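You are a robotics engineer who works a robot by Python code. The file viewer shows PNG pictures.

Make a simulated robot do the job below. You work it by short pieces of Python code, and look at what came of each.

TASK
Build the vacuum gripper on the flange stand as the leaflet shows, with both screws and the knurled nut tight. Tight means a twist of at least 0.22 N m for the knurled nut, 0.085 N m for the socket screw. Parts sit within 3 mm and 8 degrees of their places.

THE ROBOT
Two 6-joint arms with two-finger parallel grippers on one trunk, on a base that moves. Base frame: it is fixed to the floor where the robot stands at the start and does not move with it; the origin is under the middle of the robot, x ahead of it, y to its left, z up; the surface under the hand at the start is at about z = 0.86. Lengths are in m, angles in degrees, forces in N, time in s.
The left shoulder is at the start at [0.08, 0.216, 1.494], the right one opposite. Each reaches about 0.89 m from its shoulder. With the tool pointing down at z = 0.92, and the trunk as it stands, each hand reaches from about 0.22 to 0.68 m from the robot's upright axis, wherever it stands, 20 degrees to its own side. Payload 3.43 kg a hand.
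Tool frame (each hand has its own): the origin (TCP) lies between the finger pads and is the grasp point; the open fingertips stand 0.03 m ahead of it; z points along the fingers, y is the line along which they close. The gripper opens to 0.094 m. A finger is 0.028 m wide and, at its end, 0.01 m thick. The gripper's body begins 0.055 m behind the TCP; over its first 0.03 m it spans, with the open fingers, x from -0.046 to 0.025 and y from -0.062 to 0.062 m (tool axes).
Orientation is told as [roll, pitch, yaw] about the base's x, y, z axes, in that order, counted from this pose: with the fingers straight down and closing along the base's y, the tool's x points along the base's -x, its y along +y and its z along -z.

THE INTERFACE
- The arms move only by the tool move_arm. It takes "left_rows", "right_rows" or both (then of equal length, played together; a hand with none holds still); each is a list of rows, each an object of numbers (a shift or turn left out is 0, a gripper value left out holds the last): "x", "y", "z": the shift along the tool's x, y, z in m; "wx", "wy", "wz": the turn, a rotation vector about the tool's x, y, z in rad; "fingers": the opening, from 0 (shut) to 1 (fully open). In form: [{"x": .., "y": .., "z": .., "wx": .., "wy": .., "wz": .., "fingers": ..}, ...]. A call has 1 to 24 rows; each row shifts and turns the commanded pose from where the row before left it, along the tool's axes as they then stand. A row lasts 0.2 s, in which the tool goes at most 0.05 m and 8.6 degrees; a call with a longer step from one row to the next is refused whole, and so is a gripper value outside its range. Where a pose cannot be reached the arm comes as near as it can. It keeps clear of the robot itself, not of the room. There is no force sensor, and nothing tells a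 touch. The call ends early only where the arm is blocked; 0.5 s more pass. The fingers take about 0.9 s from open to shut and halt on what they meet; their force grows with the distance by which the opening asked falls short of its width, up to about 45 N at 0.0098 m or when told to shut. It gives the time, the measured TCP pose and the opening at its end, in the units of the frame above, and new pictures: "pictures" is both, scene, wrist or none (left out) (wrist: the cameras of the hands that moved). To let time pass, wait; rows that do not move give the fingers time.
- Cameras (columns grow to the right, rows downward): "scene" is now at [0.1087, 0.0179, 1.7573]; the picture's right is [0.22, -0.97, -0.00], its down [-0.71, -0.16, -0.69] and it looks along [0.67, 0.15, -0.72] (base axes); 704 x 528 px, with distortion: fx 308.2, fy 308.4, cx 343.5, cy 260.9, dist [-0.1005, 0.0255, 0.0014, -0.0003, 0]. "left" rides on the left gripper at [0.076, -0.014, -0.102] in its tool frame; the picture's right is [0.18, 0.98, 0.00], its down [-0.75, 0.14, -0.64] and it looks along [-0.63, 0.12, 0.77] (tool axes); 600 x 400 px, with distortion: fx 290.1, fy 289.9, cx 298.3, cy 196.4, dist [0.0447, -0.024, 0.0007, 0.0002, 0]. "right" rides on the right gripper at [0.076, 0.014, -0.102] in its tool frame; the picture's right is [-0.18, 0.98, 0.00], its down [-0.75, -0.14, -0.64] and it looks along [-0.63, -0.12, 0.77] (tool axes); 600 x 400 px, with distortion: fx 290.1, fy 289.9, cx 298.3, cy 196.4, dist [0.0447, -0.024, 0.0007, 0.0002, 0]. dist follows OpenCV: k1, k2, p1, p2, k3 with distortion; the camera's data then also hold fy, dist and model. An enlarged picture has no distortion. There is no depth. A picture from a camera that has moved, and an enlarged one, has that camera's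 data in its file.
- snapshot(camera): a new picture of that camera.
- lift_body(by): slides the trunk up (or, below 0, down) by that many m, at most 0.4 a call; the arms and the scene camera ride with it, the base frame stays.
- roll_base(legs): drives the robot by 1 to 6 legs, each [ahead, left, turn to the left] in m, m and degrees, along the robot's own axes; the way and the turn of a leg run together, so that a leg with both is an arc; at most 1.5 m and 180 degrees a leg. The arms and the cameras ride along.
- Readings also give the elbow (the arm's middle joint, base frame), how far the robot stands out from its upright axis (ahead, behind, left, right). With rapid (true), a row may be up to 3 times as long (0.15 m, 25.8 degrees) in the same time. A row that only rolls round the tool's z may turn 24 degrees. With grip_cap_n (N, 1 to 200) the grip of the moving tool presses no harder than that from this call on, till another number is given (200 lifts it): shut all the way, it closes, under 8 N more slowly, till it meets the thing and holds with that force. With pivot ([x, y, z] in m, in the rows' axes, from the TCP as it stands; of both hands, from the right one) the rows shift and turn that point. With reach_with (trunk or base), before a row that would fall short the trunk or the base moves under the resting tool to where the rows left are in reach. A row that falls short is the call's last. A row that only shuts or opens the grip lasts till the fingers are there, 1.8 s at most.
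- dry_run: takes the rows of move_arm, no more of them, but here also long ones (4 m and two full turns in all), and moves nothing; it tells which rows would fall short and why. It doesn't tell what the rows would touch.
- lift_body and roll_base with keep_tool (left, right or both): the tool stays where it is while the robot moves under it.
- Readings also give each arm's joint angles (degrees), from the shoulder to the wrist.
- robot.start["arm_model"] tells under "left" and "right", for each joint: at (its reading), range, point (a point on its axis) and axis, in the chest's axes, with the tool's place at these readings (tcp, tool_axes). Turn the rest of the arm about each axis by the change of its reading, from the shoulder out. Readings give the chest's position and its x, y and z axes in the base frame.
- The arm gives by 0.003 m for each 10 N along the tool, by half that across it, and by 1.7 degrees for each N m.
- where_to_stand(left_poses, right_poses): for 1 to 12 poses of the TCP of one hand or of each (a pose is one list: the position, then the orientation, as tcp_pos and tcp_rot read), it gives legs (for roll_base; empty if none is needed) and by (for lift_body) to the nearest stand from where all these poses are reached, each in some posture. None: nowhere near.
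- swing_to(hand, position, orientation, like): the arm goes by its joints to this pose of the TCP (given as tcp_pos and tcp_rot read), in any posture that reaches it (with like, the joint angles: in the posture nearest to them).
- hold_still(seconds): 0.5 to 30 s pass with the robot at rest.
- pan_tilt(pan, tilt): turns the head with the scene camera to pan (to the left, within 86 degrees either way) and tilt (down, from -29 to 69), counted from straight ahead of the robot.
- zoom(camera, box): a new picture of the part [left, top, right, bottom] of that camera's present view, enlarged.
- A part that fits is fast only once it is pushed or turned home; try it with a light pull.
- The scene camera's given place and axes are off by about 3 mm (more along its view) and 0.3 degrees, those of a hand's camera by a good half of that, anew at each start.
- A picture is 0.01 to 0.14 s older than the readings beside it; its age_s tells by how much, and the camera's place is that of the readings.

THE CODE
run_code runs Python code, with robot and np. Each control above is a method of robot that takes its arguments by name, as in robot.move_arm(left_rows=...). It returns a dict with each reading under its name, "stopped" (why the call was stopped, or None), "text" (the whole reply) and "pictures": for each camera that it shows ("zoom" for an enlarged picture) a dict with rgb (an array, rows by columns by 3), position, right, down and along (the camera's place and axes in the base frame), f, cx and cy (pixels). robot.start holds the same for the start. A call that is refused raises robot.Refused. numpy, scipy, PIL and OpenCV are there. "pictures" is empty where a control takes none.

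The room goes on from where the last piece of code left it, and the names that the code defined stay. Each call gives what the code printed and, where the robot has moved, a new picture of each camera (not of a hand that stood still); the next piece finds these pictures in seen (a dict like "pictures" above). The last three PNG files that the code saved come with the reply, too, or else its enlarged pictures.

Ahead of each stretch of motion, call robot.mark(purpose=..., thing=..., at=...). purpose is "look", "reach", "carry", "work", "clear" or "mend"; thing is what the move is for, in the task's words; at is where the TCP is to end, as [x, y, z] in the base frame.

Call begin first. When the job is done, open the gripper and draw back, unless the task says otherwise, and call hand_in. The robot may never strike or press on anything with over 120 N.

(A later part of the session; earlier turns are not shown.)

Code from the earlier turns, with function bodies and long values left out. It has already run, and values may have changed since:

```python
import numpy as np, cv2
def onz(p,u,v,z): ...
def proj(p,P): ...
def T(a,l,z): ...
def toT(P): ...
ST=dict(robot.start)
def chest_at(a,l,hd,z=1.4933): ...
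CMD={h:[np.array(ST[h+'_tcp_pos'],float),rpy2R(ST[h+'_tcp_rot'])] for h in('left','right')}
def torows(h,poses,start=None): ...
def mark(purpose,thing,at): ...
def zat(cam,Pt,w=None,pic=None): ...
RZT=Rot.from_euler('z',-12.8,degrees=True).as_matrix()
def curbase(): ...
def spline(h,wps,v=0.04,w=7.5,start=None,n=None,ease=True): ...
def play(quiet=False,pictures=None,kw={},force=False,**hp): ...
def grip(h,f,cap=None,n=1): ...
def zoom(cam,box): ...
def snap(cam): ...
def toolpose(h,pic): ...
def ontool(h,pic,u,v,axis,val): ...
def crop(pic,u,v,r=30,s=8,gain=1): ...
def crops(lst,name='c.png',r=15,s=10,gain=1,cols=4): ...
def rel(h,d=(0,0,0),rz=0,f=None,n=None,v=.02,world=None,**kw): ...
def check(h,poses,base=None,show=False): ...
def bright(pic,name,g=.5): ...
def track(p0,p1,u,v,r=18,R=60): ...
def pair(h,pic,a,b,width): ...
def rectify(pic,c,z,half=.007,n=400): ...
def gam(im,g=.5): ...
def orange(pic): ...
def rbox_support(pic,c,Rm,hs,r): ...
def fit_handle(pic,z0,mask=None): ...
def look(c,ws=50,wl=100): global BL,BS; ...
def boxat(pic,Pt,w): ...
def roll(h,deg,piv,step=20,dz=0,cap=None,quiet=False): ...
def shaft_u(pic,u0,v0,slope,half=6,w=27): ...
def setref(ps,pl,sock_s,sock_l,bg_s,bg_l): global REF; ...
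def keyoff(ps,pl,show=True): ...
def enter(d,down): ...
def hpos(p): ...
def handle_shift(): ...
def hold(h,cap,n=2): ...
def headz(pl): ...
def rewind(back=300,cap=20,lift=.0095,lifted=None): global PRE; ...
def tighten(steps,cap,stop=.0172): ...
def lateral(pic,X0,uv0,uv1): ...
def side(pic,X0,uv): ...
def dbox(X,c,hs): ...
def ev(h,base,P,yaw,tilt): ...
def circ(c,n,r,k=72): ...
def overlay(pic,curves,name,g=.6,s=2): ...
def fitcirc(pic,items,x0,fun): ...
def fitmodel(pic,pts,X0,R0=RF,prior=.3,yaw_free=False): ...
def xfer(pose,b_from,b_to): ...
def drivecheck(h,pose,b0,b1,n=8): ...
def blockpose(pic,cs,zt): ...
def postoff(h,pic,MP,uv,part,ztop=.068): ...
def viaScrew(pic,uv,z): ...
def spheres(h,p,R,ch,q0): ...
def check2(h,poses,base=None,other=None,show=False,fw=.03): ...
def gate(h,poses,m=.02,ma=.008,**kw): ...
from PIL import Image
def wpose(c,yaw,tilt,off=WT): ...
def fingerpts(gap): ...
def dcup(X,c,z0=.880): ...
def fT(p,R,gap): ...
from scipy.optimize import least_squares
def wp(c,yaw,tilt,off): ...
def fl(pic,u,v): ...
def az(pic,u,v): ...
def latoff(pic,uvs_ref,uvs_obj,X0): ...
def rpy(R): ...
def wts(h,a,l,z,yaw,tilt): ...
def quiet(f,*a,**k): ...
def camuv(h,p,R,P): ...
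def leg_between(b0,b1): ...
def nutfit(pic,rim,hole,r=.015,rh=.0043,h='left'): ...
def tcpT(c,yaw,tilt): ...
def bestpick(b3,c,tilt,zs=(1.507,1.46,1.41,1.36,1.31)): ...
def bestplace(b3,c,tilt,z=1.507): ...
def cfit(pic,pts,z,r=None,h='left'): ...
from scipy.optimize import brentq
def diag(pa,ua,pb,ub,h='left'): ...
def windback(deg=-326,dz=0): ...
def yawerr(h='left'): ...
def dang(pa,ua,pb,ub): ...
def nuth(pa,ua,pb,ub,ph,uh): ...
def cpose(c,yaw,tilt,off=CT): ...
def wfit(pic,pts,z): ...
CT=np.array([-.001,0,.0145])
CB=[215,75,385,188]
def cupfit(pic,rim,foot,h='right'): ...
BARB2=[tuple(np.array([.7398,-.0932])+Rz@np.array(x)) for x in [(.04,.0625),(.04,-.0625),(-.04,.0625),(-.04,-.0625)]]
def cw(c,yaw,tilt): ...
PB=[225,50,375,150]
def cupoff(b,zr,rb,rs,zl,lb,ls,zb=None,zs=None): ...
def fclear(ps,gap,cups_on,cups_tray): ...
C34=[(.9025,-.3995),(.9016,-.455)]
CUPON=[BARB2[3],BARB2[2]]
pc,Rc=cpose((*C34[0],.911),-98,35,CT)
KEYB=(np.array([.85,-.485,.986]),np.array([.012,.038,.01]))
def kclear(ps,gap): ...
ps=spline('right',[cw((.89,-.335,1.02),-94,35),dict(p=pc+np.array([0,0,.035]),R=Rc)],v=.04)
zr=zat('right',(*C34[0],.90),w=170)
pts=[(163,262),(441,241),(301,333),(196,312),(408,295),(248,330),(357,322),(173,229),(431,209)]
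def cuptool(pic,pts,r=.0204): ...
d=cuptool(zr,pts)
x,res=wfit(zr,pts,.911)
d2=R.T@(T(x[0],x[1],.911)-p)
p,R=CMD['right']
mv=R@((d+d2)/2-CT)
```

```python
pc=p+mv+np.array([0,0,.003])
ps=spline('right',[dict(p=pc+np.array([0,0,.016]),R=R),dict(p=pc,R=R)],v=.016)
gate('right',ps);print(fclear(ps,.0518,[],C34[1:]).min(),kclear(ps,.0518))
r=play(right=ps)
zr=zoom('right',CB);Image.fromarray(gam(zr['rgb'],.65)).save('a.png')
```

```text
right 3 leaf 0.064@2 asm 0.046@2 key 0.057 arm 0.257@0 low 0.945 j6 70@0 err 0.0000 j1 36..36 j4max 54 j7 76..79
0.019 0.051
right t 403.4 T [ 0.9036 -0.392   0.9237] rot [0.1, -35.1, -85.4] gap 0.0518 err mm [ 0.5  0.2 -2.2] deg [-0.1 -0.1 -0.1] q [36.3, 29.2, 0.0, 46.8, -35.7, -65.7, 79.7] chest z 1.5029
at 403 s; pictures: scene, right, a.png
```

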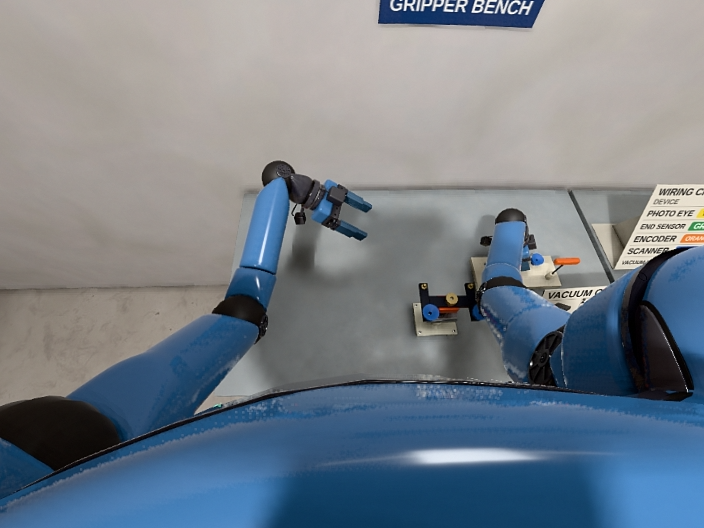

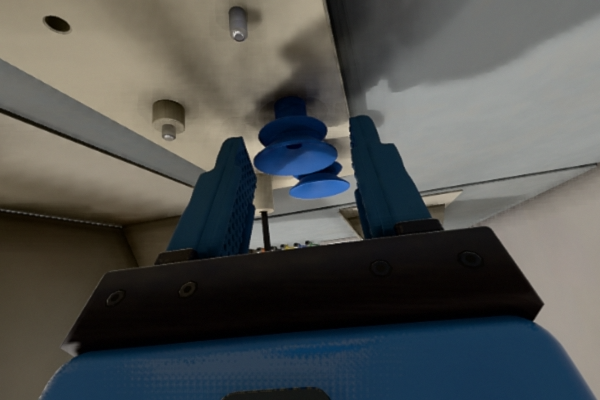

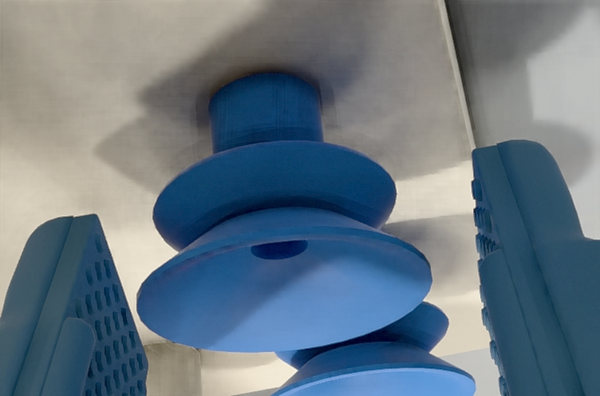

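```python
p,R=CMD['right']
r=play(right=[(p+R@np.array([0,-.001,0]),R,None)])
grip('right',0,cap=20)
zr0=zoom('right',CB);Image.fromarray(gam(zr0['rgb'],.65)).save('a.png')
b=BARB2[1];CH=np.array([.002,0,.0155])
p,R=CMD['right']
lift=spline('right',[dict(p=p+np.array([0,0,.007]),R=R),dict(p=p+np.array([0,0,.02]),R=R)],n=2,ease=False)
YP=-78
ps=lift+spline('right',[dict(p=p+np.array([0,0,.05]),R=R),cw((.88,-.335,1.035),-93,35),cw((.825,-.235,1.08),-85,35),cw((b[0]+.006,b[1]-.012,1.076),YP,35),cw((*b,1.063),YP,35)],v=.04,start=lift[-1][:2])
gate('right',ps)
for x in ps: print(np.round(toT(x[0]+x[1]@CH),3),end=' ')
print(fclear(ps,.039,CUPON,C34[1:]).min(),kclear(ps,.039))
seat=cpose((*b,1.040),YP,35,CH);check2('right',[(*seat,None)]);print(min(dcup(fT(*seat,.052),c,1.0135).min() for c in CUPON),np.linalg.norm(fT(*seat,.052)[:,:2]-[.7398,-.0932],axis=1).min())
print(robot.dry_run(right_rows=torows('right',ps+[(*seat,None)]))['text'][:300])
```

```text
right t 404.0 T [ 0.9019 -0.3938  0.9245] rot [0.2, -35.1, -85.4] gap 0.0518 err mm [-0.3 -1.7 -1.4] deg [-0.1 -0.2 -0.1] q [36.4, 28.9, 0.0, 47.3, -35.5, -65.8, 79.4] chest z 1.5029  
right t 405.4 T [ 0.9016 -0.3937  0.9248] rot [0.1, -35.1, -85.4] gap 0.0387 err mm [-0.6 -1.6 -1.1] deg [-0.1 -0.1 -0.1] q [36.4, 28.8, 0.0, 47.6, -35.5, -65.9, 79.3] chest z 1.5029  
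right 12 leaf 0.064@0 asm 0.048@0 key 0.058 arm 0.141@11 low 0.955 j6 103@10 err 0.0000 j1 9..36 j4max 128 j7 57..77
[ 0.901 -0.399  0.922] [ 0.901 -0.399  0.932] [ 0.901 -0.399  0.956] [ 0.898 -0.389  0.989] [ 0.889 -0.359  1.018] [ 0.877 -0.329  1.039] [ 0.862 -0.299  1.059] [ 0.844 -0.267  1.074] [ 0.825 -0.234  1.08 ] [ 0.803 -0.201  1.079] [ 0.784 -0.169  1.076] [ 0.778 -0.157  1.063] 0.016 0.039
right 1 leaf 0.110@0 asm 0.027@0 key 0.327 arm 0.144@0 low 1.073 j6 99@0 err 0.0000 j1 9..9 j4max 124 j7 65..65
0.01744668984768357 0.020185808579706654
every row is in reach
at 405 s; pictures: scene, right, a.png
```

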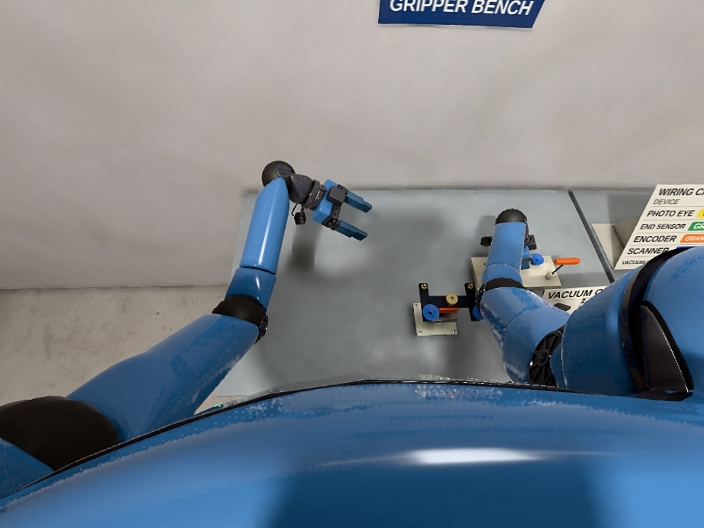

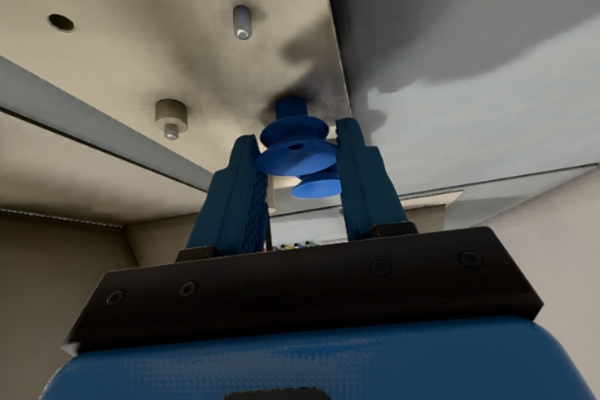

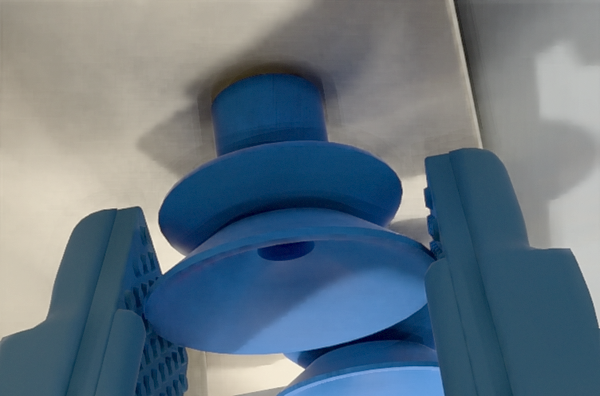

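```python
mark('carry','blue cup',cpose((*b,1.044),YP,35,CH)[0])
r=play(right=ps)
zr=zoom('right',PB);Image.fromarray(gam(zr['rgb'],.65)).save('a.png')
zl=zat('left',(*b,1.033),w=60);Image.fromarray(gam(zl['rgb'][::-1,::-1],.7)).save('b.png')
```

```text
right t 408.3 T [ 0.7769 -0.1491  1.0778] rot [0.1, -35.3, -65.1] gap 0.0387 err mm [0.8 0.8 1. ] deg [-0.2 -0.2  0.2] q [9.4, -11.3, 0.0, 126.9, -34.5, -102.2, 62.6] chest z 1.5029
at 408 s; pictures: scene, right, a.png, b.png
```

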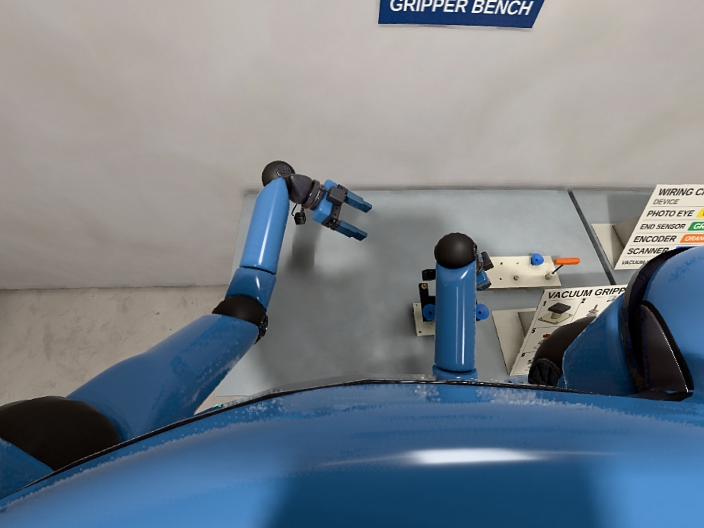

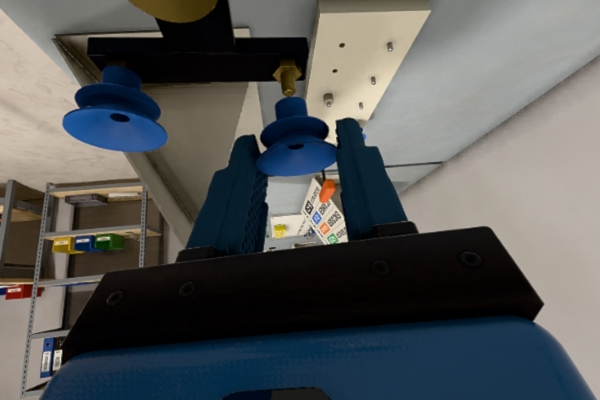

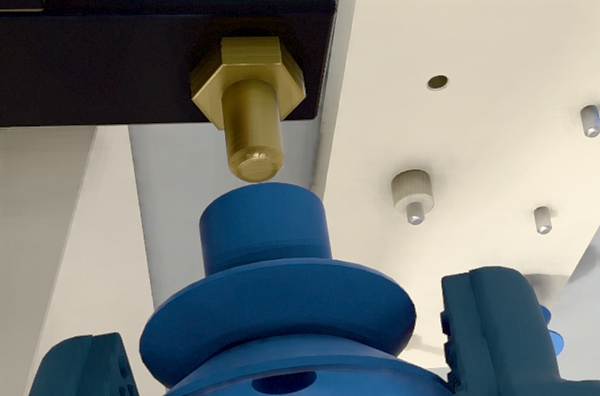

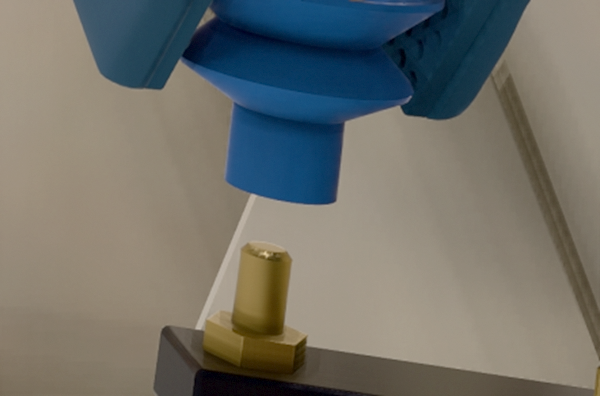

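```python
off=cupoff(b,zr,[(227,158),(284,153)],[(199,224),(324,210)],zl,[(241,254),(292,258)],[(226,179),(337,195)],(267,248),(281,187))
print('lean',latoff(zr,[(199,224),(324,210)],[(205,275),(332,259)],b)[1],latoff(zl,[fl(zl,226,179),fl(zl,337,195)],[fl(zl,234,107),fl(zl,345,124)],b)[1])
assert np.linalg.norm(off)<.005
rel('right',world=(-off[0]*.9,-off[1]*.9,-.0062),n=2)
zr=zoom('right',PB);Image.fromarray(gam(zr['rgb'],.65)).save('a.png')
zl=zat('left',(*b,1.033),w=60);Image.fromarray(gam(zl['rgb'][::-1,::-1],.7)).save('b.png')
```

```text
left n [ 0.94 -0.34] d -0.0008 right n [1.  0.1] d -0.0001 stem - barb [-0.0003  0.0016]
widths: barb -0.0071 0.0074 stem -0.0157 0.0159
barb tip 1.0246
stem bottom 1.0332
lean 0.00015960466213234866 0.00017531601816702177
right t 409.0 T [ 0.7764 -0.1514  1.0697] rot [0.1, -35.3, -65.1] gap 0.0387 err mm [ 0.   0.  -0.9] deg [-0.2 -0.2  0.2] q [9.8, -11.4, 0.0, 125.8, -34.3, -101.0, 63.1] chest z 1.5029
at 409 s; pictures: scene, right, a.png, b.png
```

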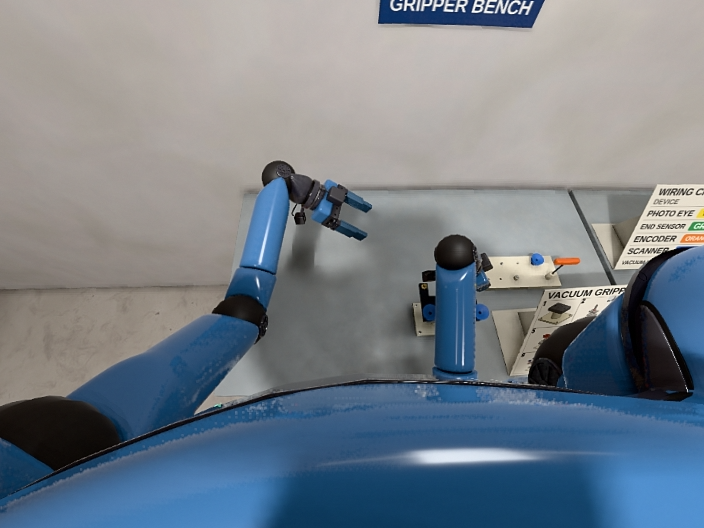

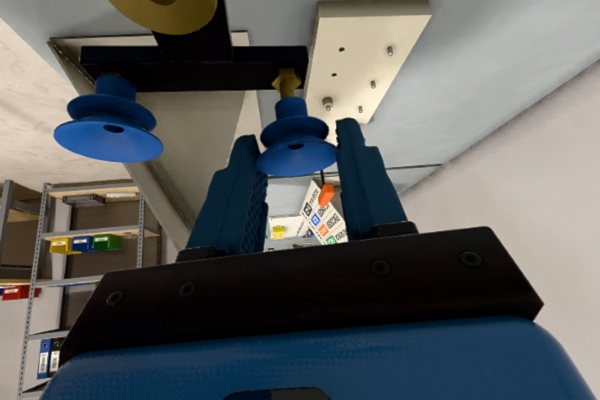

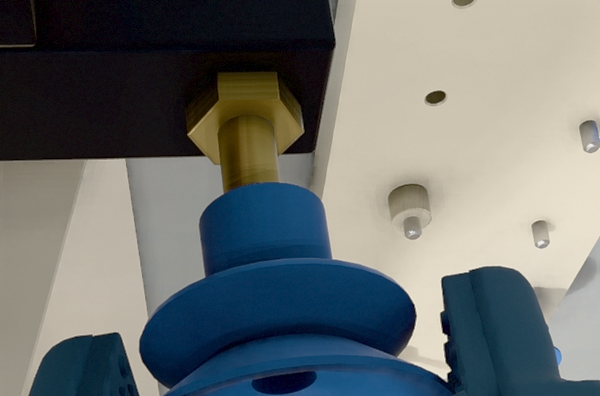

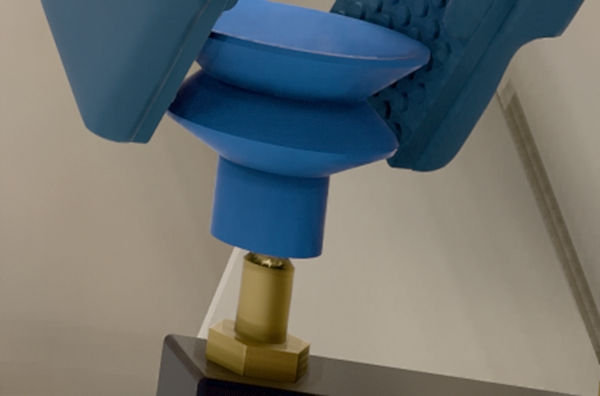

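```python
off=cupoff(b,zr,[(223,190),(280,182)],[(199,224),(324,210)],zl,[(243,264),(294,268)],[(211,232),(322,249)],(269,258),(266,240))
assert np.linalg.norm(off)<.0018
mark('work','blue cup',cpose((*b,1.044),YP,35,CH)[0])
p,R=CMD['right']
r=play(right=[(p+T(-off[0]*.9,-off[1]*.8,-d),R,None) for d in (.001,.004,.0075)])
zr=zoom('right',PB);Image.fromarray(gam(zr['rgb'],.65)).save('a.png')
zl=zat('left',(*b,1.033),w=60);Image.fromarray(gam(zl['rgb'][::-1,::-1],.7)).save('b.png')
```

```text
left n [ 0.94 -0.34] d 0.0008 right n [1.   0.09] d 0.0008 stem - barb [0.0008 0.    ]
widths: barb -0.0071 0.0073 stem -0.0157 0.0157
barb tip 1.0247
stem bottom 1.0270
right t 410.1 T [ 0.7747 -0.1515  1.0637] rot [0.1, -35.3, -65.1] gap 0.0387 err mm [-0.9 -0.1  0.6] deg [-0.2 -0.2  0.2] q [9.8, -11.8, 0.0, 124.8, -34.2, -99.8, 63.8] chest z 1.5029
at 410 s; pictures: scene, right, a.png, b.png
```

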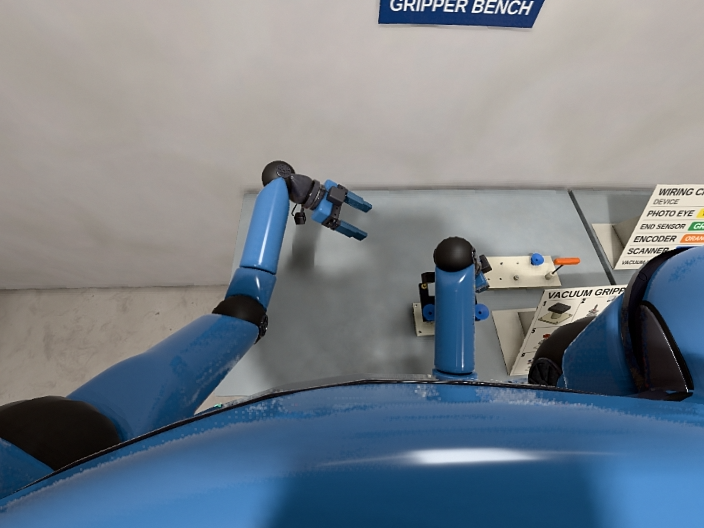

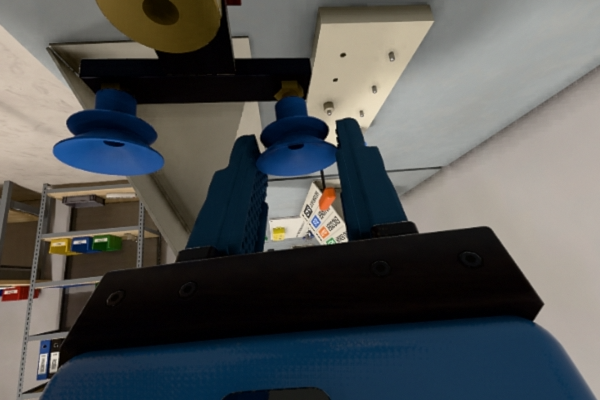

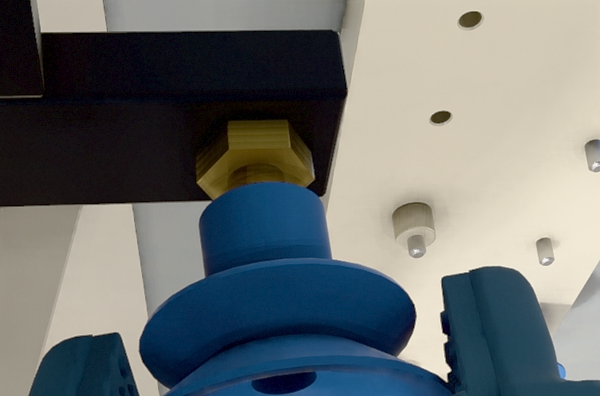

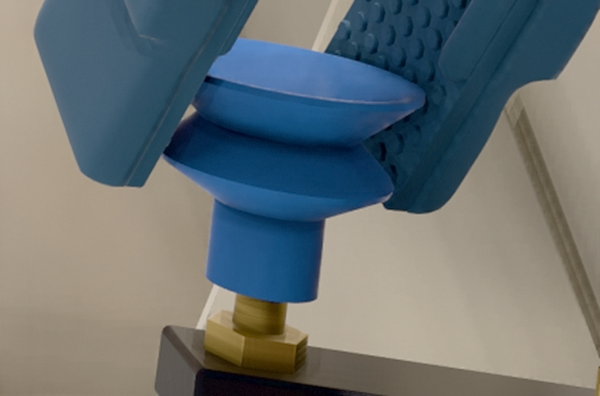

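```python
p,R=CMD['right']
r=play(right=[(p+T(0,0,-d),R,None) for d in (.003,.006,.008)])
zr=zoom('right',PB);Image.fromarray(gam(zr['rgb'],.65)).save('a.png')
zl=zat('left',(*b,1.028),w=60);Image.fromarray(gam(zl['rgb'][::-1,::-1],.7)).save('b.png')
```

```text
right t 411.0 T [ 0.7753 -0.1521  1.0572] rot [0.7, -35.4, -65.6] gap 0.0387 err mm [-0.4 -0.7  2.1] deg [-0.1 -0.7  0. ] q [9.7, -12.2, 0.0, 123.9, -34.1, -98.5, 64.9] chest z 1.5026
at 411 s; pictures: scene, right, a.png, b.png
```

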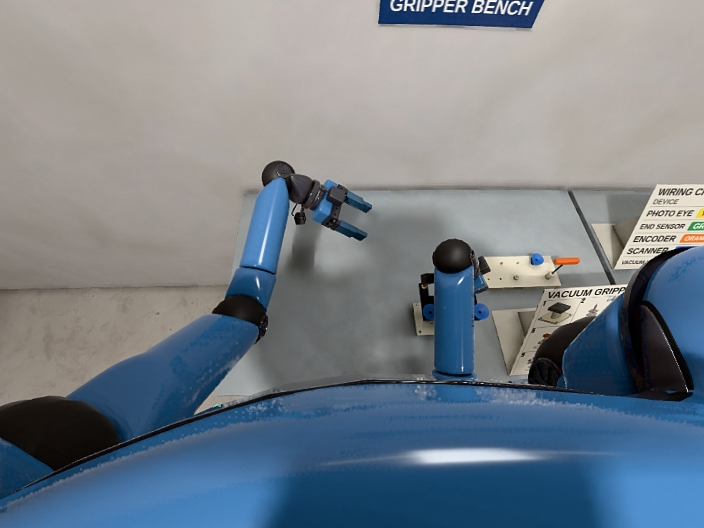

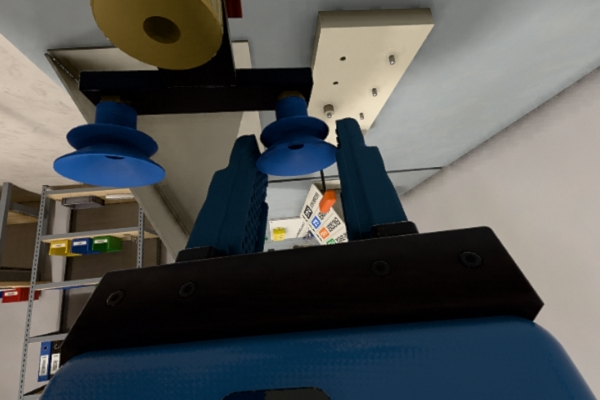

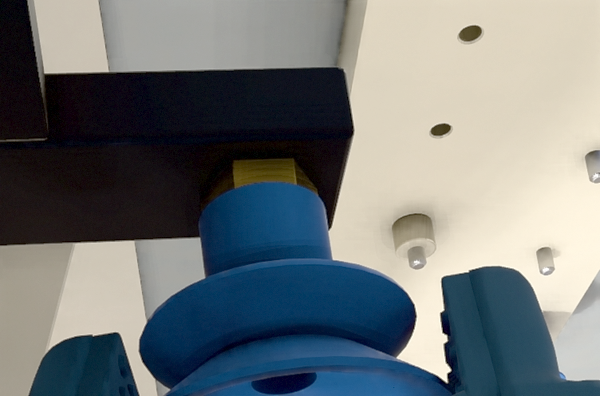

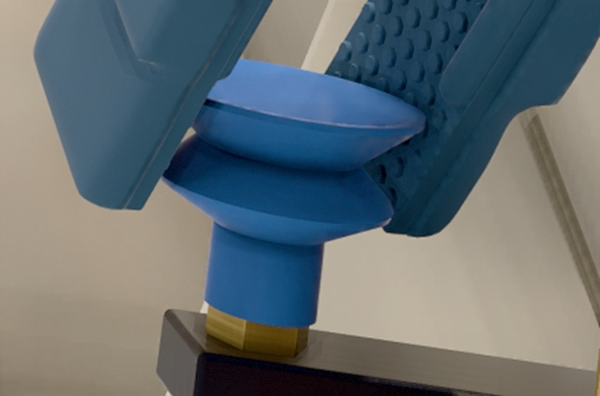

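```python
c4=(.9012,-.4555);B_=curbase()
for tilt in (35,40,45):
    for y in(-100,-95,-90,-85):
        pc,Rc=cpose((*c4,.911),y,tilt,CT);e=ev('right',B_,toT(pc),y,tilt)
        o=quiet(check2,'right',[(pc+[0,0,dz],Rc,None) for dz in(0,.03,.06)])
        print(tilt,y,e and np.round(e,3),'leaf %.3f asm %.3f key %.3f err %.4f'%(o[:,0].min(),o[:,1].min(),o[:,2].min(),o[:,6].max()),kclear([(pc+[0,0,dz],Rc,None) for dz in(0,.03,.06,.09)],.052))
    print('  place',[(y,round(float(e[1]))) for y in range(-80,-44,5) for e in [ev('right',B_,toT(cpose((*BARB2[0],1.078),y,tilt,CT)[0]),y,tilt)] if e is not None and e[1]<113])
```

```text
35 -100 None leaf 0.047 asm 0.087 key 0.006 err 0.0000 0.0
35 -95 [ 0.048 55.684  0.673  0.   ] leaf 0.039 asm 0.078 key 0.002 err 0.0000 0.0
35 -90 [ 0.038 54.841  0.666  0.   ] leaf 0.032 asm 0.070 key -0.003 err 0.0000 0.0
35 -85 [ 0.028 53.494  0.66   0.   ] leaf 0.026 asm 0.064 key -0.007 err 0.0000 0.0
  place [(-65, 111), (-60, 108), (-55, 105)]
40 -100 None leaf 0.052 asm 0.077 key 0.013 err 0.0000 0.0
40 -95 [ 0.051 54.184  0.675  0.007] leaf 0.044 asm 0.066 key 0.009 err 0.0000 0.0
40 -90 [ 0.04  52.942  0.667  0.002] leaf 0.037 asm 0.058 key 0.005 err 0.0000 0.0
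40 -85 [ 0.031 51.071  0.659  0.   ] leaf 0.032 asm 0.051 key 0.000 err 0.0000 0.0
  place [(-70, 113), (-65, 110), (-60, 106), (-55, 103)]
45 -100 None leaf 0.058 asm 0.067 key 0.020 err 0.0026 0.0
45 -95 [ 0.056 52.705  0.678  0.014] leaf 0.050 asm 0.056 key 0.016 err 0.0000 0.0
45 -90 [ 0.044 51.206  0.669  0.009] leaf 0.044 asm 0.046 key 0.012 err 0.0000 0.0
45 -85 [ 0.036 48.82   0.661  0.003] leaf 0.038 asm 0.039 key 0.007 err 0.0000 0.0
  place [(-70, 112), (-65, 108), (-60, 105)]
at 411 s; pictures: none, as the robot has not moved
```

```python
zk=zat('scene',(.85,-.485,.97),w=70);Image.fromarray(zk['rgb']).save('a.png')
zk2=zat('left',(.85,-.485,.96),w=60);Image.fromarray(gam(zk2['rgb'],.8)).save('b.png')
zk3=zat('right',(.85,-.485,.985),w=70);Image.fromarray(gam(zk3['rgb'],.8)).save('c.png')
for z_ in (zk,zk2,zk3): print([np.round(proj(z_,T(.85,l,.986))) for l in(-.447,-.523)])
```

```text
[array([261., 243.]), array([494., 234.])]
[array([267., 273.]), array([291., 334.])]
[array([330., 148.]), array([269., 250.])]
at 411 s; pictures: a.png, b.png, c.png
```

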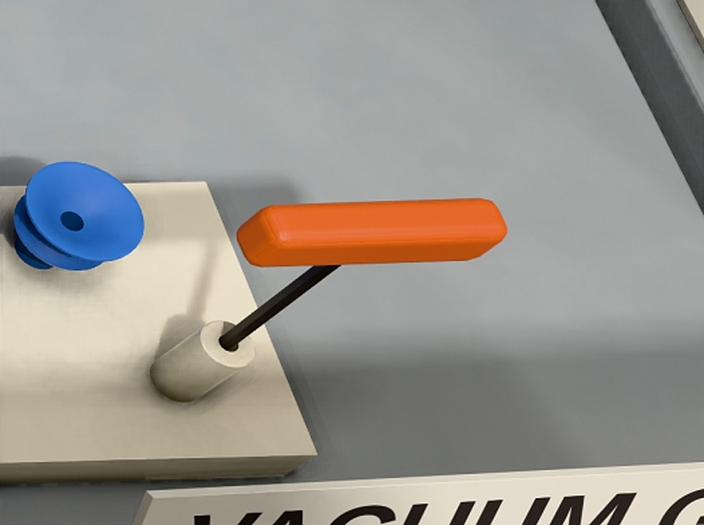

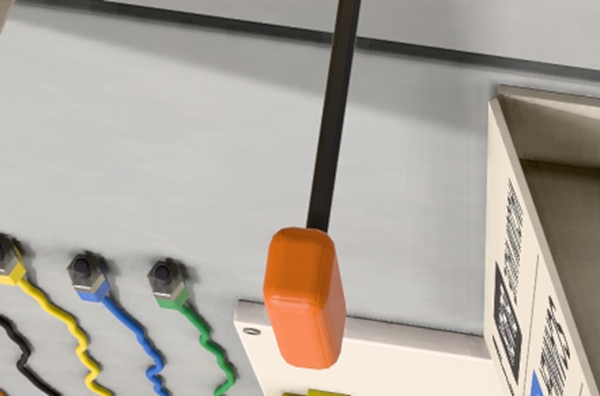

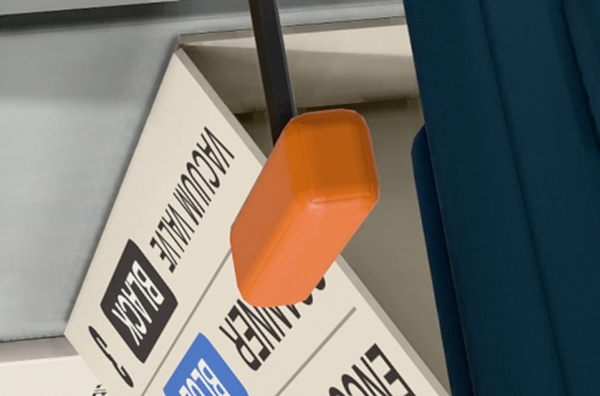

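```python
BODY=np.array([[x,y,z] for x in np.linspace(-.046,.025,6) for y in np.linspace(-.062,.062,11) for z in (-.055,-.07,-.085,-.10,-.115)])
KEYB=(np.array([.851,-.484,.986]),np.array([.009,.039,.011]))
def hclear(ps,gap):
    o=[]
    for p,R,_ in ps:
        X=np.vstack([fT(p,R,gap),toT(p)+BODY@(RZT@R).T]);o.append(dbox(X,*KEYB).min())
    return np.round(o,3)
res=[]
for z in (1.503,1.47,1.44):
  for tilt in (42,46,50,54):
    for y in(-110,-105,-100,-95,-90):
        B_=(*curbase()[:3],z);pc,Rc=cpose((*c4,.911),y,tilt,CT);e=ev('right',B_,toT(pc),y,tilt)
        if e is None or e[2]>.675: continue
        P3=[(pc,Rc,None),(pc+T(0,0,.017),Rc,None),(pc+T(0,.03,.03),Rc,None)]
        o=quiet(check2,'right',P3,base=B_);k=hclear(P3,.052).min()
        res.append((min(k,o[:,0].min()-.015,o[:,1].min()-.01),z,tilt,y,k,o[:,0].min(),o[:,1].min(),o[:,4].min(),e[2]))
for z in (1.503,1.47,1.44):
    for x in sorted([x for x in res if x[1]==z],reverse=True)[:6]: print(np.round(x,3))
for tilt in (46,50,54): print(tilt,'place',[(y,round(float(e[1]))) for y in range(-80,-44,3) for e in [ev('right',curbase(),toT(cpose((*BARB2[0],1.078),y,tilt,CT)[0]),y,tilt)] if e is not None and e[1]<113])
```

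```text
[  0.014   1.503  50.    -90.      0.014   0.051   0.025   0.903   0.673]
[  0.008   1.503  46.    -90.      0.008   0.046   0.035   0.914   0.67 ]
[  0.003   1.503  42.    -90.      0.003   0.04    0.044   0.924   0.668]
[   0.016    1.47    46.    -100.       0.016    0.054    0.027    0.914
    0.668]
[   0.015    1.47    42.    -105.       0.015    0.051    0.041    0.924
    0.675]
[  0.012   1.47   46.    -95.      0.012   0.051   0.022   0.914   0.658]
[   0.011    1.47    42.    -100.       0.011    0.048    0.035    0.924
    0.665]
[   0.01     1.47    50.    -100.       0.021    0.06     0.02     0.903
    0.672]
[  0.008   1.47   46.    -90.      0.008   0.049   0.018   0.914   0.649]
[   0.018    1.44    42.    -110.       0.018    0.048    0.028    0.924
    0.668]
[   0.013    1.44    46.    -110.       0.024    0.054    0.023    0.914
    0.672]
[   0.01     1.44    42.    -105.       0.015    0.048    0.02     0.924
    0.657]
[   0.005    1.44    46.    -105.       0.02     0.054    0.015    0.914
    0.661]
[   0.004    1.44    42.    -100.       0.011    0.051    0.014    0.924
    0.647]
[  -0.001    1.44    46.    -100.       0.016    0.058    0.009    0.914
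    0.65 ]
46 place [(-71, 112), (-68, 110), (-65, 108), (-62, 106), (-59, 104), (-56, 101)]
50 place [(-71, 112), (-68, 110), (-65, 107), (-62, 105), (-59, 103), (-56, 100)]
54 place [(-71, 111), (-68, 109), (-65, 107), (-62, 105), (-59, 102), (-56, 100)]
at 411 s; pictures: none, as the robot has not moved
```

```python
CT4=np.array([-.005,0,.020]);TL=47
CUPON=[BARB2[3],BARB2[2],BARB2[1]]
def armcups(ps):
    ch=chest_at(*curbase());q=ST['right_joint angles'];o=[]
    for p,R,_ in ps:
        X,r_,q,e=spheres('right',p,R,ch,q);o.append(min((dcup(X,c,1.0135)-r_).min() for c in CUPON))
    return np.round(o,3)
for y in(-90,-93,-96):
    pc,Rc=cpose((*c4,.911),y,TL,CT4);P3=[(pc-Rc[:,2]*.04,Rc,None),(pc-Rc[:,2]*.02,Rc,None),(pc,Rc,None),(pc+T(0,0,.017),Rc,None),(pc+T(0,.03,.035),Rc,None)]
    print(y,np.round(ev('right',curbase(),toT(pc),y,TL),3),hclear(P3,.052),armcups(P3),fT(pc,Rc,.052)[:,2].min());check2('right',P3)
pc,Rc=cpose((*c4,.911),-93,TL,CT4);pre=pc-Rc[:,2]*.04
p,R=CMD['right'];p0=p+T(0,0,.003)
def c4w(c,yaw,tilt): 
    p,R=cpose(c,yaw,tilt,CT4);return dict(p=p,R=R)
ps=spline('right',[dict(p=p0+np.array([0,0,.031]),R=R),c4w((.845,-.27,1.085),-85,40),c4w((.893,-.38,1.00),-91,46),dict(p=pre,R=Rc)],v=.04,start=(p0,R))
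check2('right',ps);print(hclear(ps,.052),armcups(ps),fclear(ps,.052,CUPON,[c4]))
print(robot.dry_run(right_rows=torows('right',ps+[(pc,Rc,None)]))['text'][:300])
```

```text
-90 [ 0.049 51.858  0.667  0.018] [0.031 0.031 0.016 0.018 0.026] [0.034 0.035 0.041 0.044 0.037] 0.8902842960686108
right 5 leaf 0.051@2 asm 0.029@0 key 0.021 arm 0.256@0 low 0.912 j6 62@4 err 0.0000 j1 36..39 j4max 57 j7 76..84
-93 [ 0.055 53.126  0.673  0.022] [0.033 0.032 0.019 0.02  0.027] [0.038 0.04  0.048 0.049 0.04 ] 0.8902842960686108
right 5 leaf 0.054@2 asm 0.033@0 key 0.024 arm 0.253@0 low 0.912 j6 64@4 err 0.0000 j1 35..38 j4max 55 j7 79..89
-96 [ 0.063 53.844  0.679  0.025] [0.034 0.034 0.021 0.021 0.029] [0.043 0.047 0.057 0.055 0.044] 0.8902842960686108
right 5 leaf 0.057@3 asm 0.037@0 key 0.026 arm 0.250@0 low 0.912 j6 65@4 err 0.0000 j1 35..38 j4max 52 j7 83..94
right 11 leaf 0.071@10 asm 0.033@10 key 0.057 arm 0.143@0 low 0.939 j6 104@1 err 0.0000 j1 10..35 j4max 128 j7 57..81
[0.282 0.273 0.238 0.198 0.168 0.134 0.098 0.064 0.039 0.028 0.033] [0.071 0.08  0.084 0.081 0.078 0.074 0.069 0.058 0.053 0.041 0.038] [0.005 0.005 0.011 0.014 0.016 0.018 0.021 0.027 0.037 0.048 0.059 0.071
 0.078 0.087 0.096 0.099 0.103 0.108 0.11  0.115 0.121 0.126 0.123 0.11
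 0.098 0.086 0.074 0.062 0.051 0.04  0.034 0.029 0.024]
every row is in reach
at 411 s; pictures: scene
```

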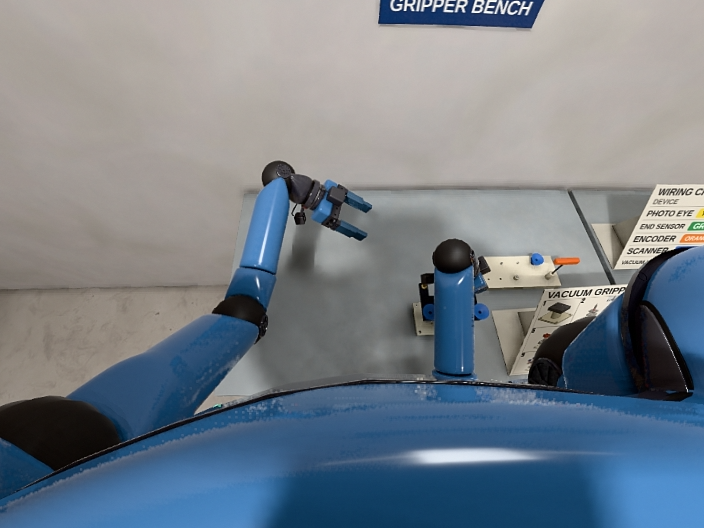

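```python
mark('clear','blue cup',p0+np.array([0,0,.031]))
r=play(right=[(p0,R,.55)]*3)
assert ST['right_finger_gap']>.049
mark('reach','blue cup',pc)
r=play(right=ps)
zr=zat('right',(*c4,.90),w=150);Image.fromarray(gam(zr['rgb'],.7)).save('a.png')
zl=zat('left',(.739,-.092,1.02),w=150);Image.fromarray(gam(zl['rgb'][::-1,::-1],.7)).save('b.png')
```

```text
right t 411.7 T [ 0.7752 -0.152   1.0583] rot [0.0, -34.8, -65.3] gap 0.0518 err mm [-0.4 -0.6  0.2] deg [ 0.2  0.1 -0.1] q [10.0, -12.0, 0.0, 124.0, -33.7, -99.2, 64.3] chest z 1.503  
right t 414.4 T [ 0.9042 -0.4104  0.947 ] rot [-0.2, -47.2, -80.1] gap 0.0518 err mm [ 0.6 -2.2 -1.3] deg [-0.2  0.1 -0. ] q [35.1, 25.8, 0.0, 51.5, -48.0, -62.2, 81.2] chest z 1.5031
at 414 s; pictures: scene, right, a.png, b.png
```

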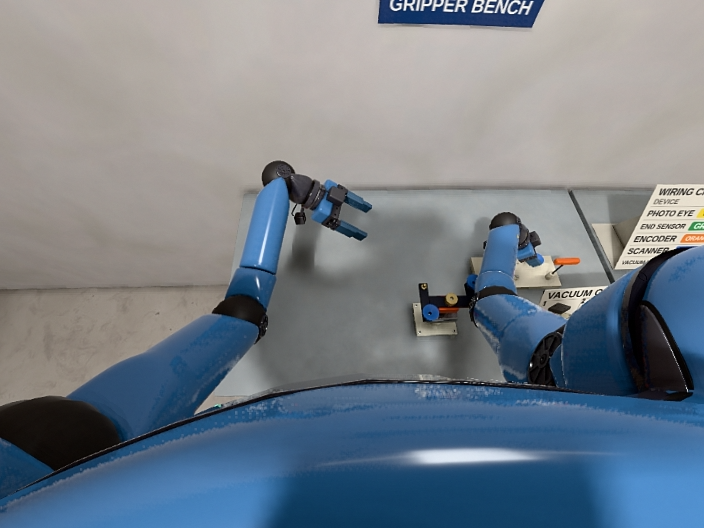

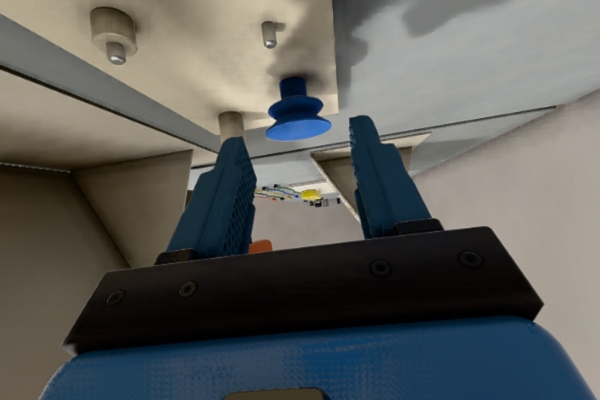

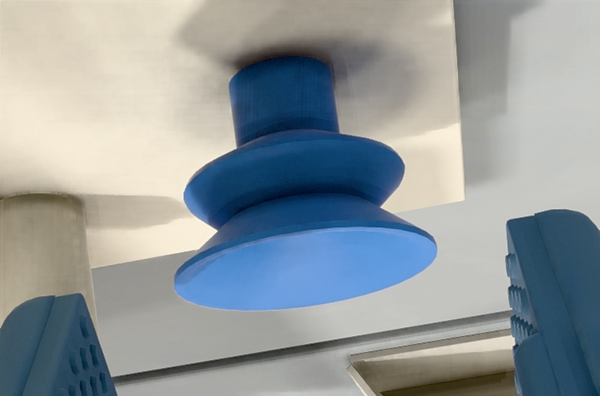

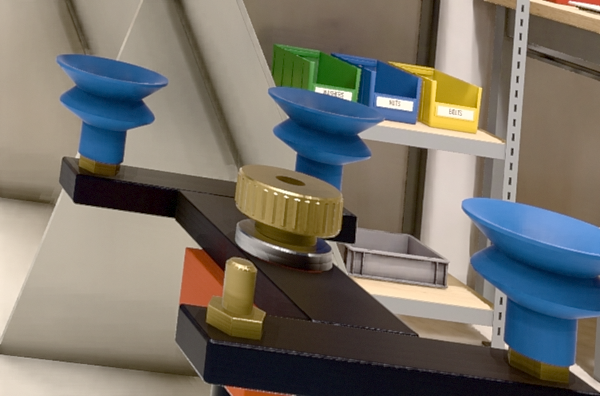

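```python
d=pair('right',zr,(174,286),(437,250),.040);print('rim by width',d)
p,R=toolpose('right',zr)
x,res=wfit(zr,[(284,56),(255,63),(235,76),(229,88),(310,58),(327,66),(332,74)],.880);print('foot',x,res,R.T@(T(x[0],x[1],.911)-p))
c=onz(zr,305.5,269,.911);print(toT(c),R.T@(c-p),toT(p))
```

```text
rim by width [-0.0038 -0.0011  0.057 ]
foot [ 0.9004 -0.4587  0.0081] [ 0.17  0.02 -0.15  0.07 -0.09 -0.12  0.1 ] [-0.0076 -0.0015  0.0628]
[ 0.9007 -0.4566  0.911 ] [-0.0061 -0.0013  0.0612] [ 0.9046 -0.4076  0.9481]
at 414 s; pictures: none, as the robot has not moved
```

```python
p,R=CMD['right']
pc=p+R@np.array([0,-.0015,.0385])
ps=spline('right',[dict(p=p+R@np.array([0,-.0015,.02]),R=R),dict(p=pc,R=R)],v=.015)
gate('right',ps);print(hclear(ps,.052),armcups(ps))
r=play(right=ps)
zr=zoom('right',CB);Image.fromarray(gam(zr['rgb'],.65)).save('a.png')
zk=zat('scene',(.87,-.45,.96),w=90);Image.fromarray(zk['rgb']).save('b.png')
```

```text
right 4 leaf 0.053@3 asm 0.033@0 key 0.025 arm 0.255@0 low 0.913 j6 61@0 err 0.0000 j1 36..38 j4max 49 j7 82..88
[0.032 0.032 0.024 0.02 ] [0.038 0.039 0.042 0.045]
right t 415.7 T [ 0.901  -0.4382  0.9214] rot [-0.2, -47.1, -80.0] gap 0.0518 err mm [ 0.3 -1.9 -0.6] deg [-0.1  0.1  0.1] q [38.1, 32.5, 0.0, 35.0, -52.4, -53.7, 87.9] chest z 1.5031
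at 416 s; pictures: scene, right, a.png, b.png
```

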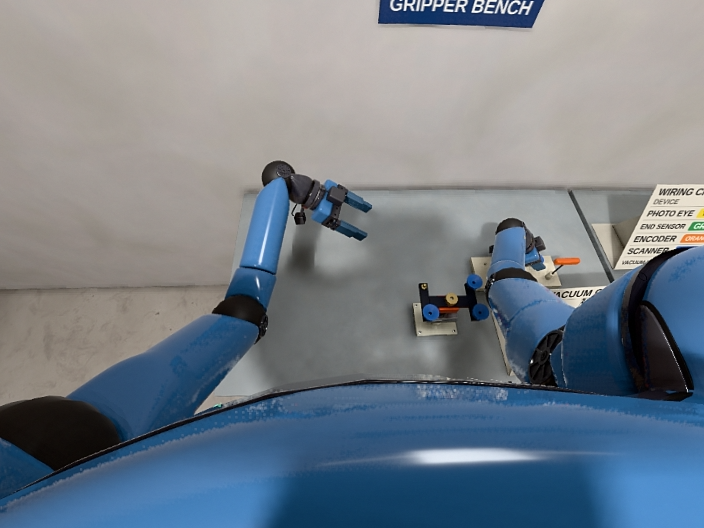

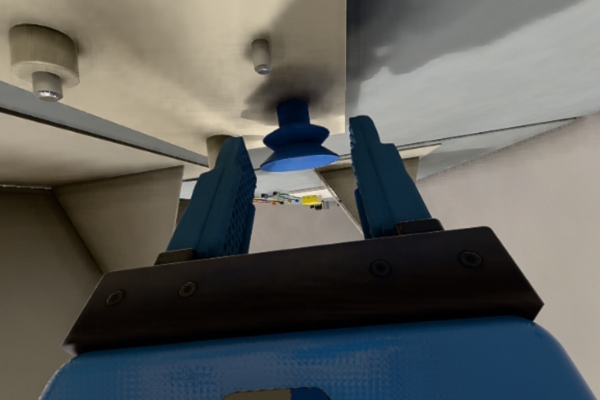

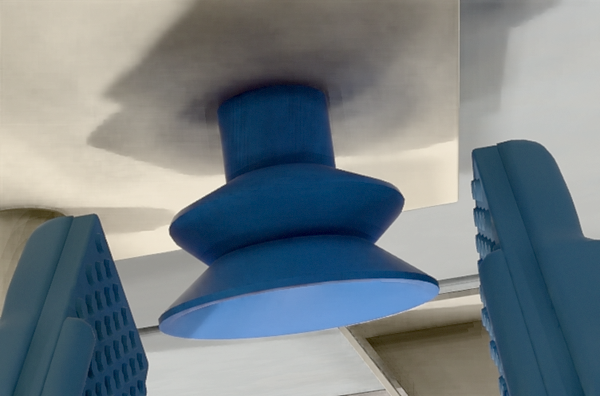

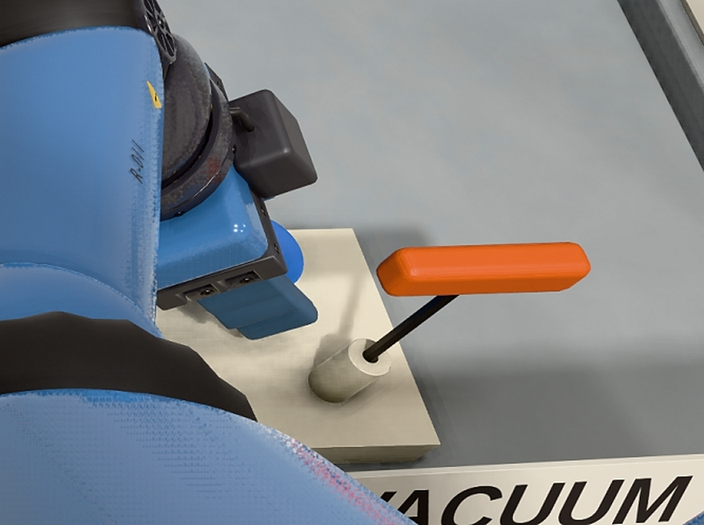

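```python
d=pair('right',zr,(159,324),(439,289),.040);print(d)
assert d[2]<.0235 and abs(d[1])<.0012
grip('right',0,cap=20)
zr0=zoom('right',CB);Image.fromarray(gam(zr0['rgb'],.65)).save('a.png')
b=BARB2[0];CH=np.array([d[0],0,d[2]]);YP=-62
def cw(c,yaw,tilt): 
    p,R=cpose(c,yaw,tilt,CH);return dict(p=p,R=R)
p,R=CMD['right']
lift=spline('right',[dict(p=p+np.array([0,0,.007]),R=R),dict(p=p+np.array([0,0,.018]),R=R)],n=2,ease=False)
ps=lift+spline('right',[dict(p=p+T(0,.025,.04),R=R),cw((.895,-.36,1.02),-91,TL),cw((.86,-.22,1.09),-80,TL),cw((b[0]+.01,b[1]-.02,1.08),YP-2,TL),cw((*b,1.063),YP,TL)],v=.04,start=lift[-1][:2])
check2('right',ps)
for x in ps: print(np.round(toT(x[0]+x[1]@CH),3),end=' ')
print(fclear(ps,.039,CUPON,[]).min(),hclear(ps,.039),armcups(ps))
seat=cpose((*b,1.040),YP,TL,CH);check2('right',[(*seat,None)]);print(min(dcup(fT(*seat,.052),c,1.0135).min() for c in CUPON),armcups([(*seat,None)]))
print(robot.dry_run(right_rows=torows('right',ps+[(*seat,None)]))['text'][:300])
```

```text
[-0.0026 -0.0003  0.0196]
right t 417.0 T [ 0.9009 -0.4361  0.922 ] rot [-0.3, -47.1, -79.9] gap 0.0392 err mm [ 0.2  0.2 -0. ] deg [-0.1  0.2  0.1] q [38.1, 32.4, 0.0, 35.2, -52.4, -53.9, 87.8] chest z 1.5031  
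right 16 leaf 0.054@0 asm 0.039@2 key 0.025 arm 0.068@15 low 0.922 j6 105@14 err 0.0000 j1 -25..38 j4max 125 j7 61..85
[ 0.9   -0.452  0.92 ] [ 0.9   -0.452  0.929] [ 0.9   -0.435  0.944] [ 0.899 -0.408  0.971] [ 0.897 -0.382  1.   ] [ 0.894 -0.354  1.024] [ 0.889 -0.323  1.047] [ 0.881 -0.29   1.068] [ 0.871 -0.255  1.084] [ 0.86 -0.22  1.09] [ 0.848 -0.185  1.09 ] [ 0.834 -0.148  1.089] [ 0.818 -0.111  1.086] [ 0.803 -0.076  1.083] [ 0.789 -0.045  1.077] [ 0.782 -0.032  1.063] 0.027 [0.021 0.02  0.022 0.025 0.049 0.081 0.117 0.155 0.192 0.225 0.257 0.291
 0.326 0.359 0.388 0.399] [0.046 0.048 0.044 0.048 0.057 0.063 0.069 0.07  0.073 0.078 0.082 0.089
 0.083 0.075 0.068 0.057]
right 1 leaf 0.240@0 asm 0.031@0 key 0.448 arm 0.068@0 low 1.042 j6 102@0 err 0.0000 j1 -25..-25 j4max 120 j7 80..80
0.010821289037999497 [0.035]
every row is in reach
at 417 s; pictures: scene, right, a.png
```

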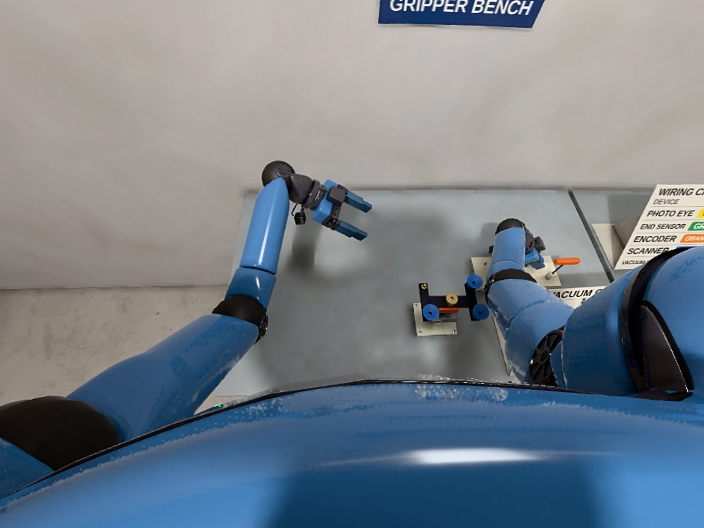

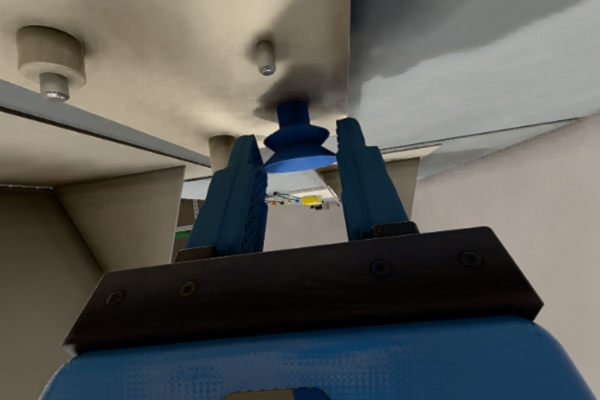

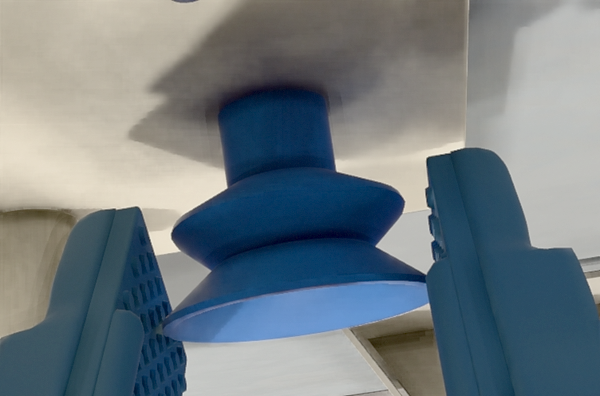

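```python
lift=[(p+np.array([0,0,dz]),R,None) for dz in (.006,.015,.022)]
ps=lift+spline('right',[dict(p=p+T(0,.028,.045),R=R),cw((.895,-.36,1.02),-91,TL),cw((.86,-.22,1.09),-80,TL),cw((b[0]+.01,b[1]-.02,1.08),YP-2,TL),cw((*b,1.063),YP,TL)],v=.04,start=lift[-1][:2])
gate('right',ps);print(hclear(ps,.039)[:6])
mark('carry','blue cup',cpose((*b,1.044),YP,TL,CH)[0])
r=play(right=ps)
zr=zoom('right',PB);Image.fromarray(gam(zr['rgb'],.65)).save('a.png')
zl=zat('left',(*b,1.033),w=80);Image.fromarray(gam(zl['rgb'][::-1,::-1],.7)).save('b.png')
```

```text
right 17 leaf 0.054@0 asm 0.040@0 key 0.025 arm 0.068@16 low 0.919 j6 105@15 err 0.0000 j1 -25..38 j4max 125 j7 61..86
[0.02  0.022 0.017 0.02  0.026 0.051]
right t 420.9 T [ 0.7739 -0.0197  1.0744] rot [0.2, -46.9, -49.4] gap 0.0392 err mm [-0.6 -1.8 -0. ] deg [ 0.2 -0.  -0.1] q [-24.7, -14.6, 0.0, 124.3, -49.1, -104.9, 77.0] chest z 1.5031
at 421 s; pictures: scene, right, a.png, b.png
```

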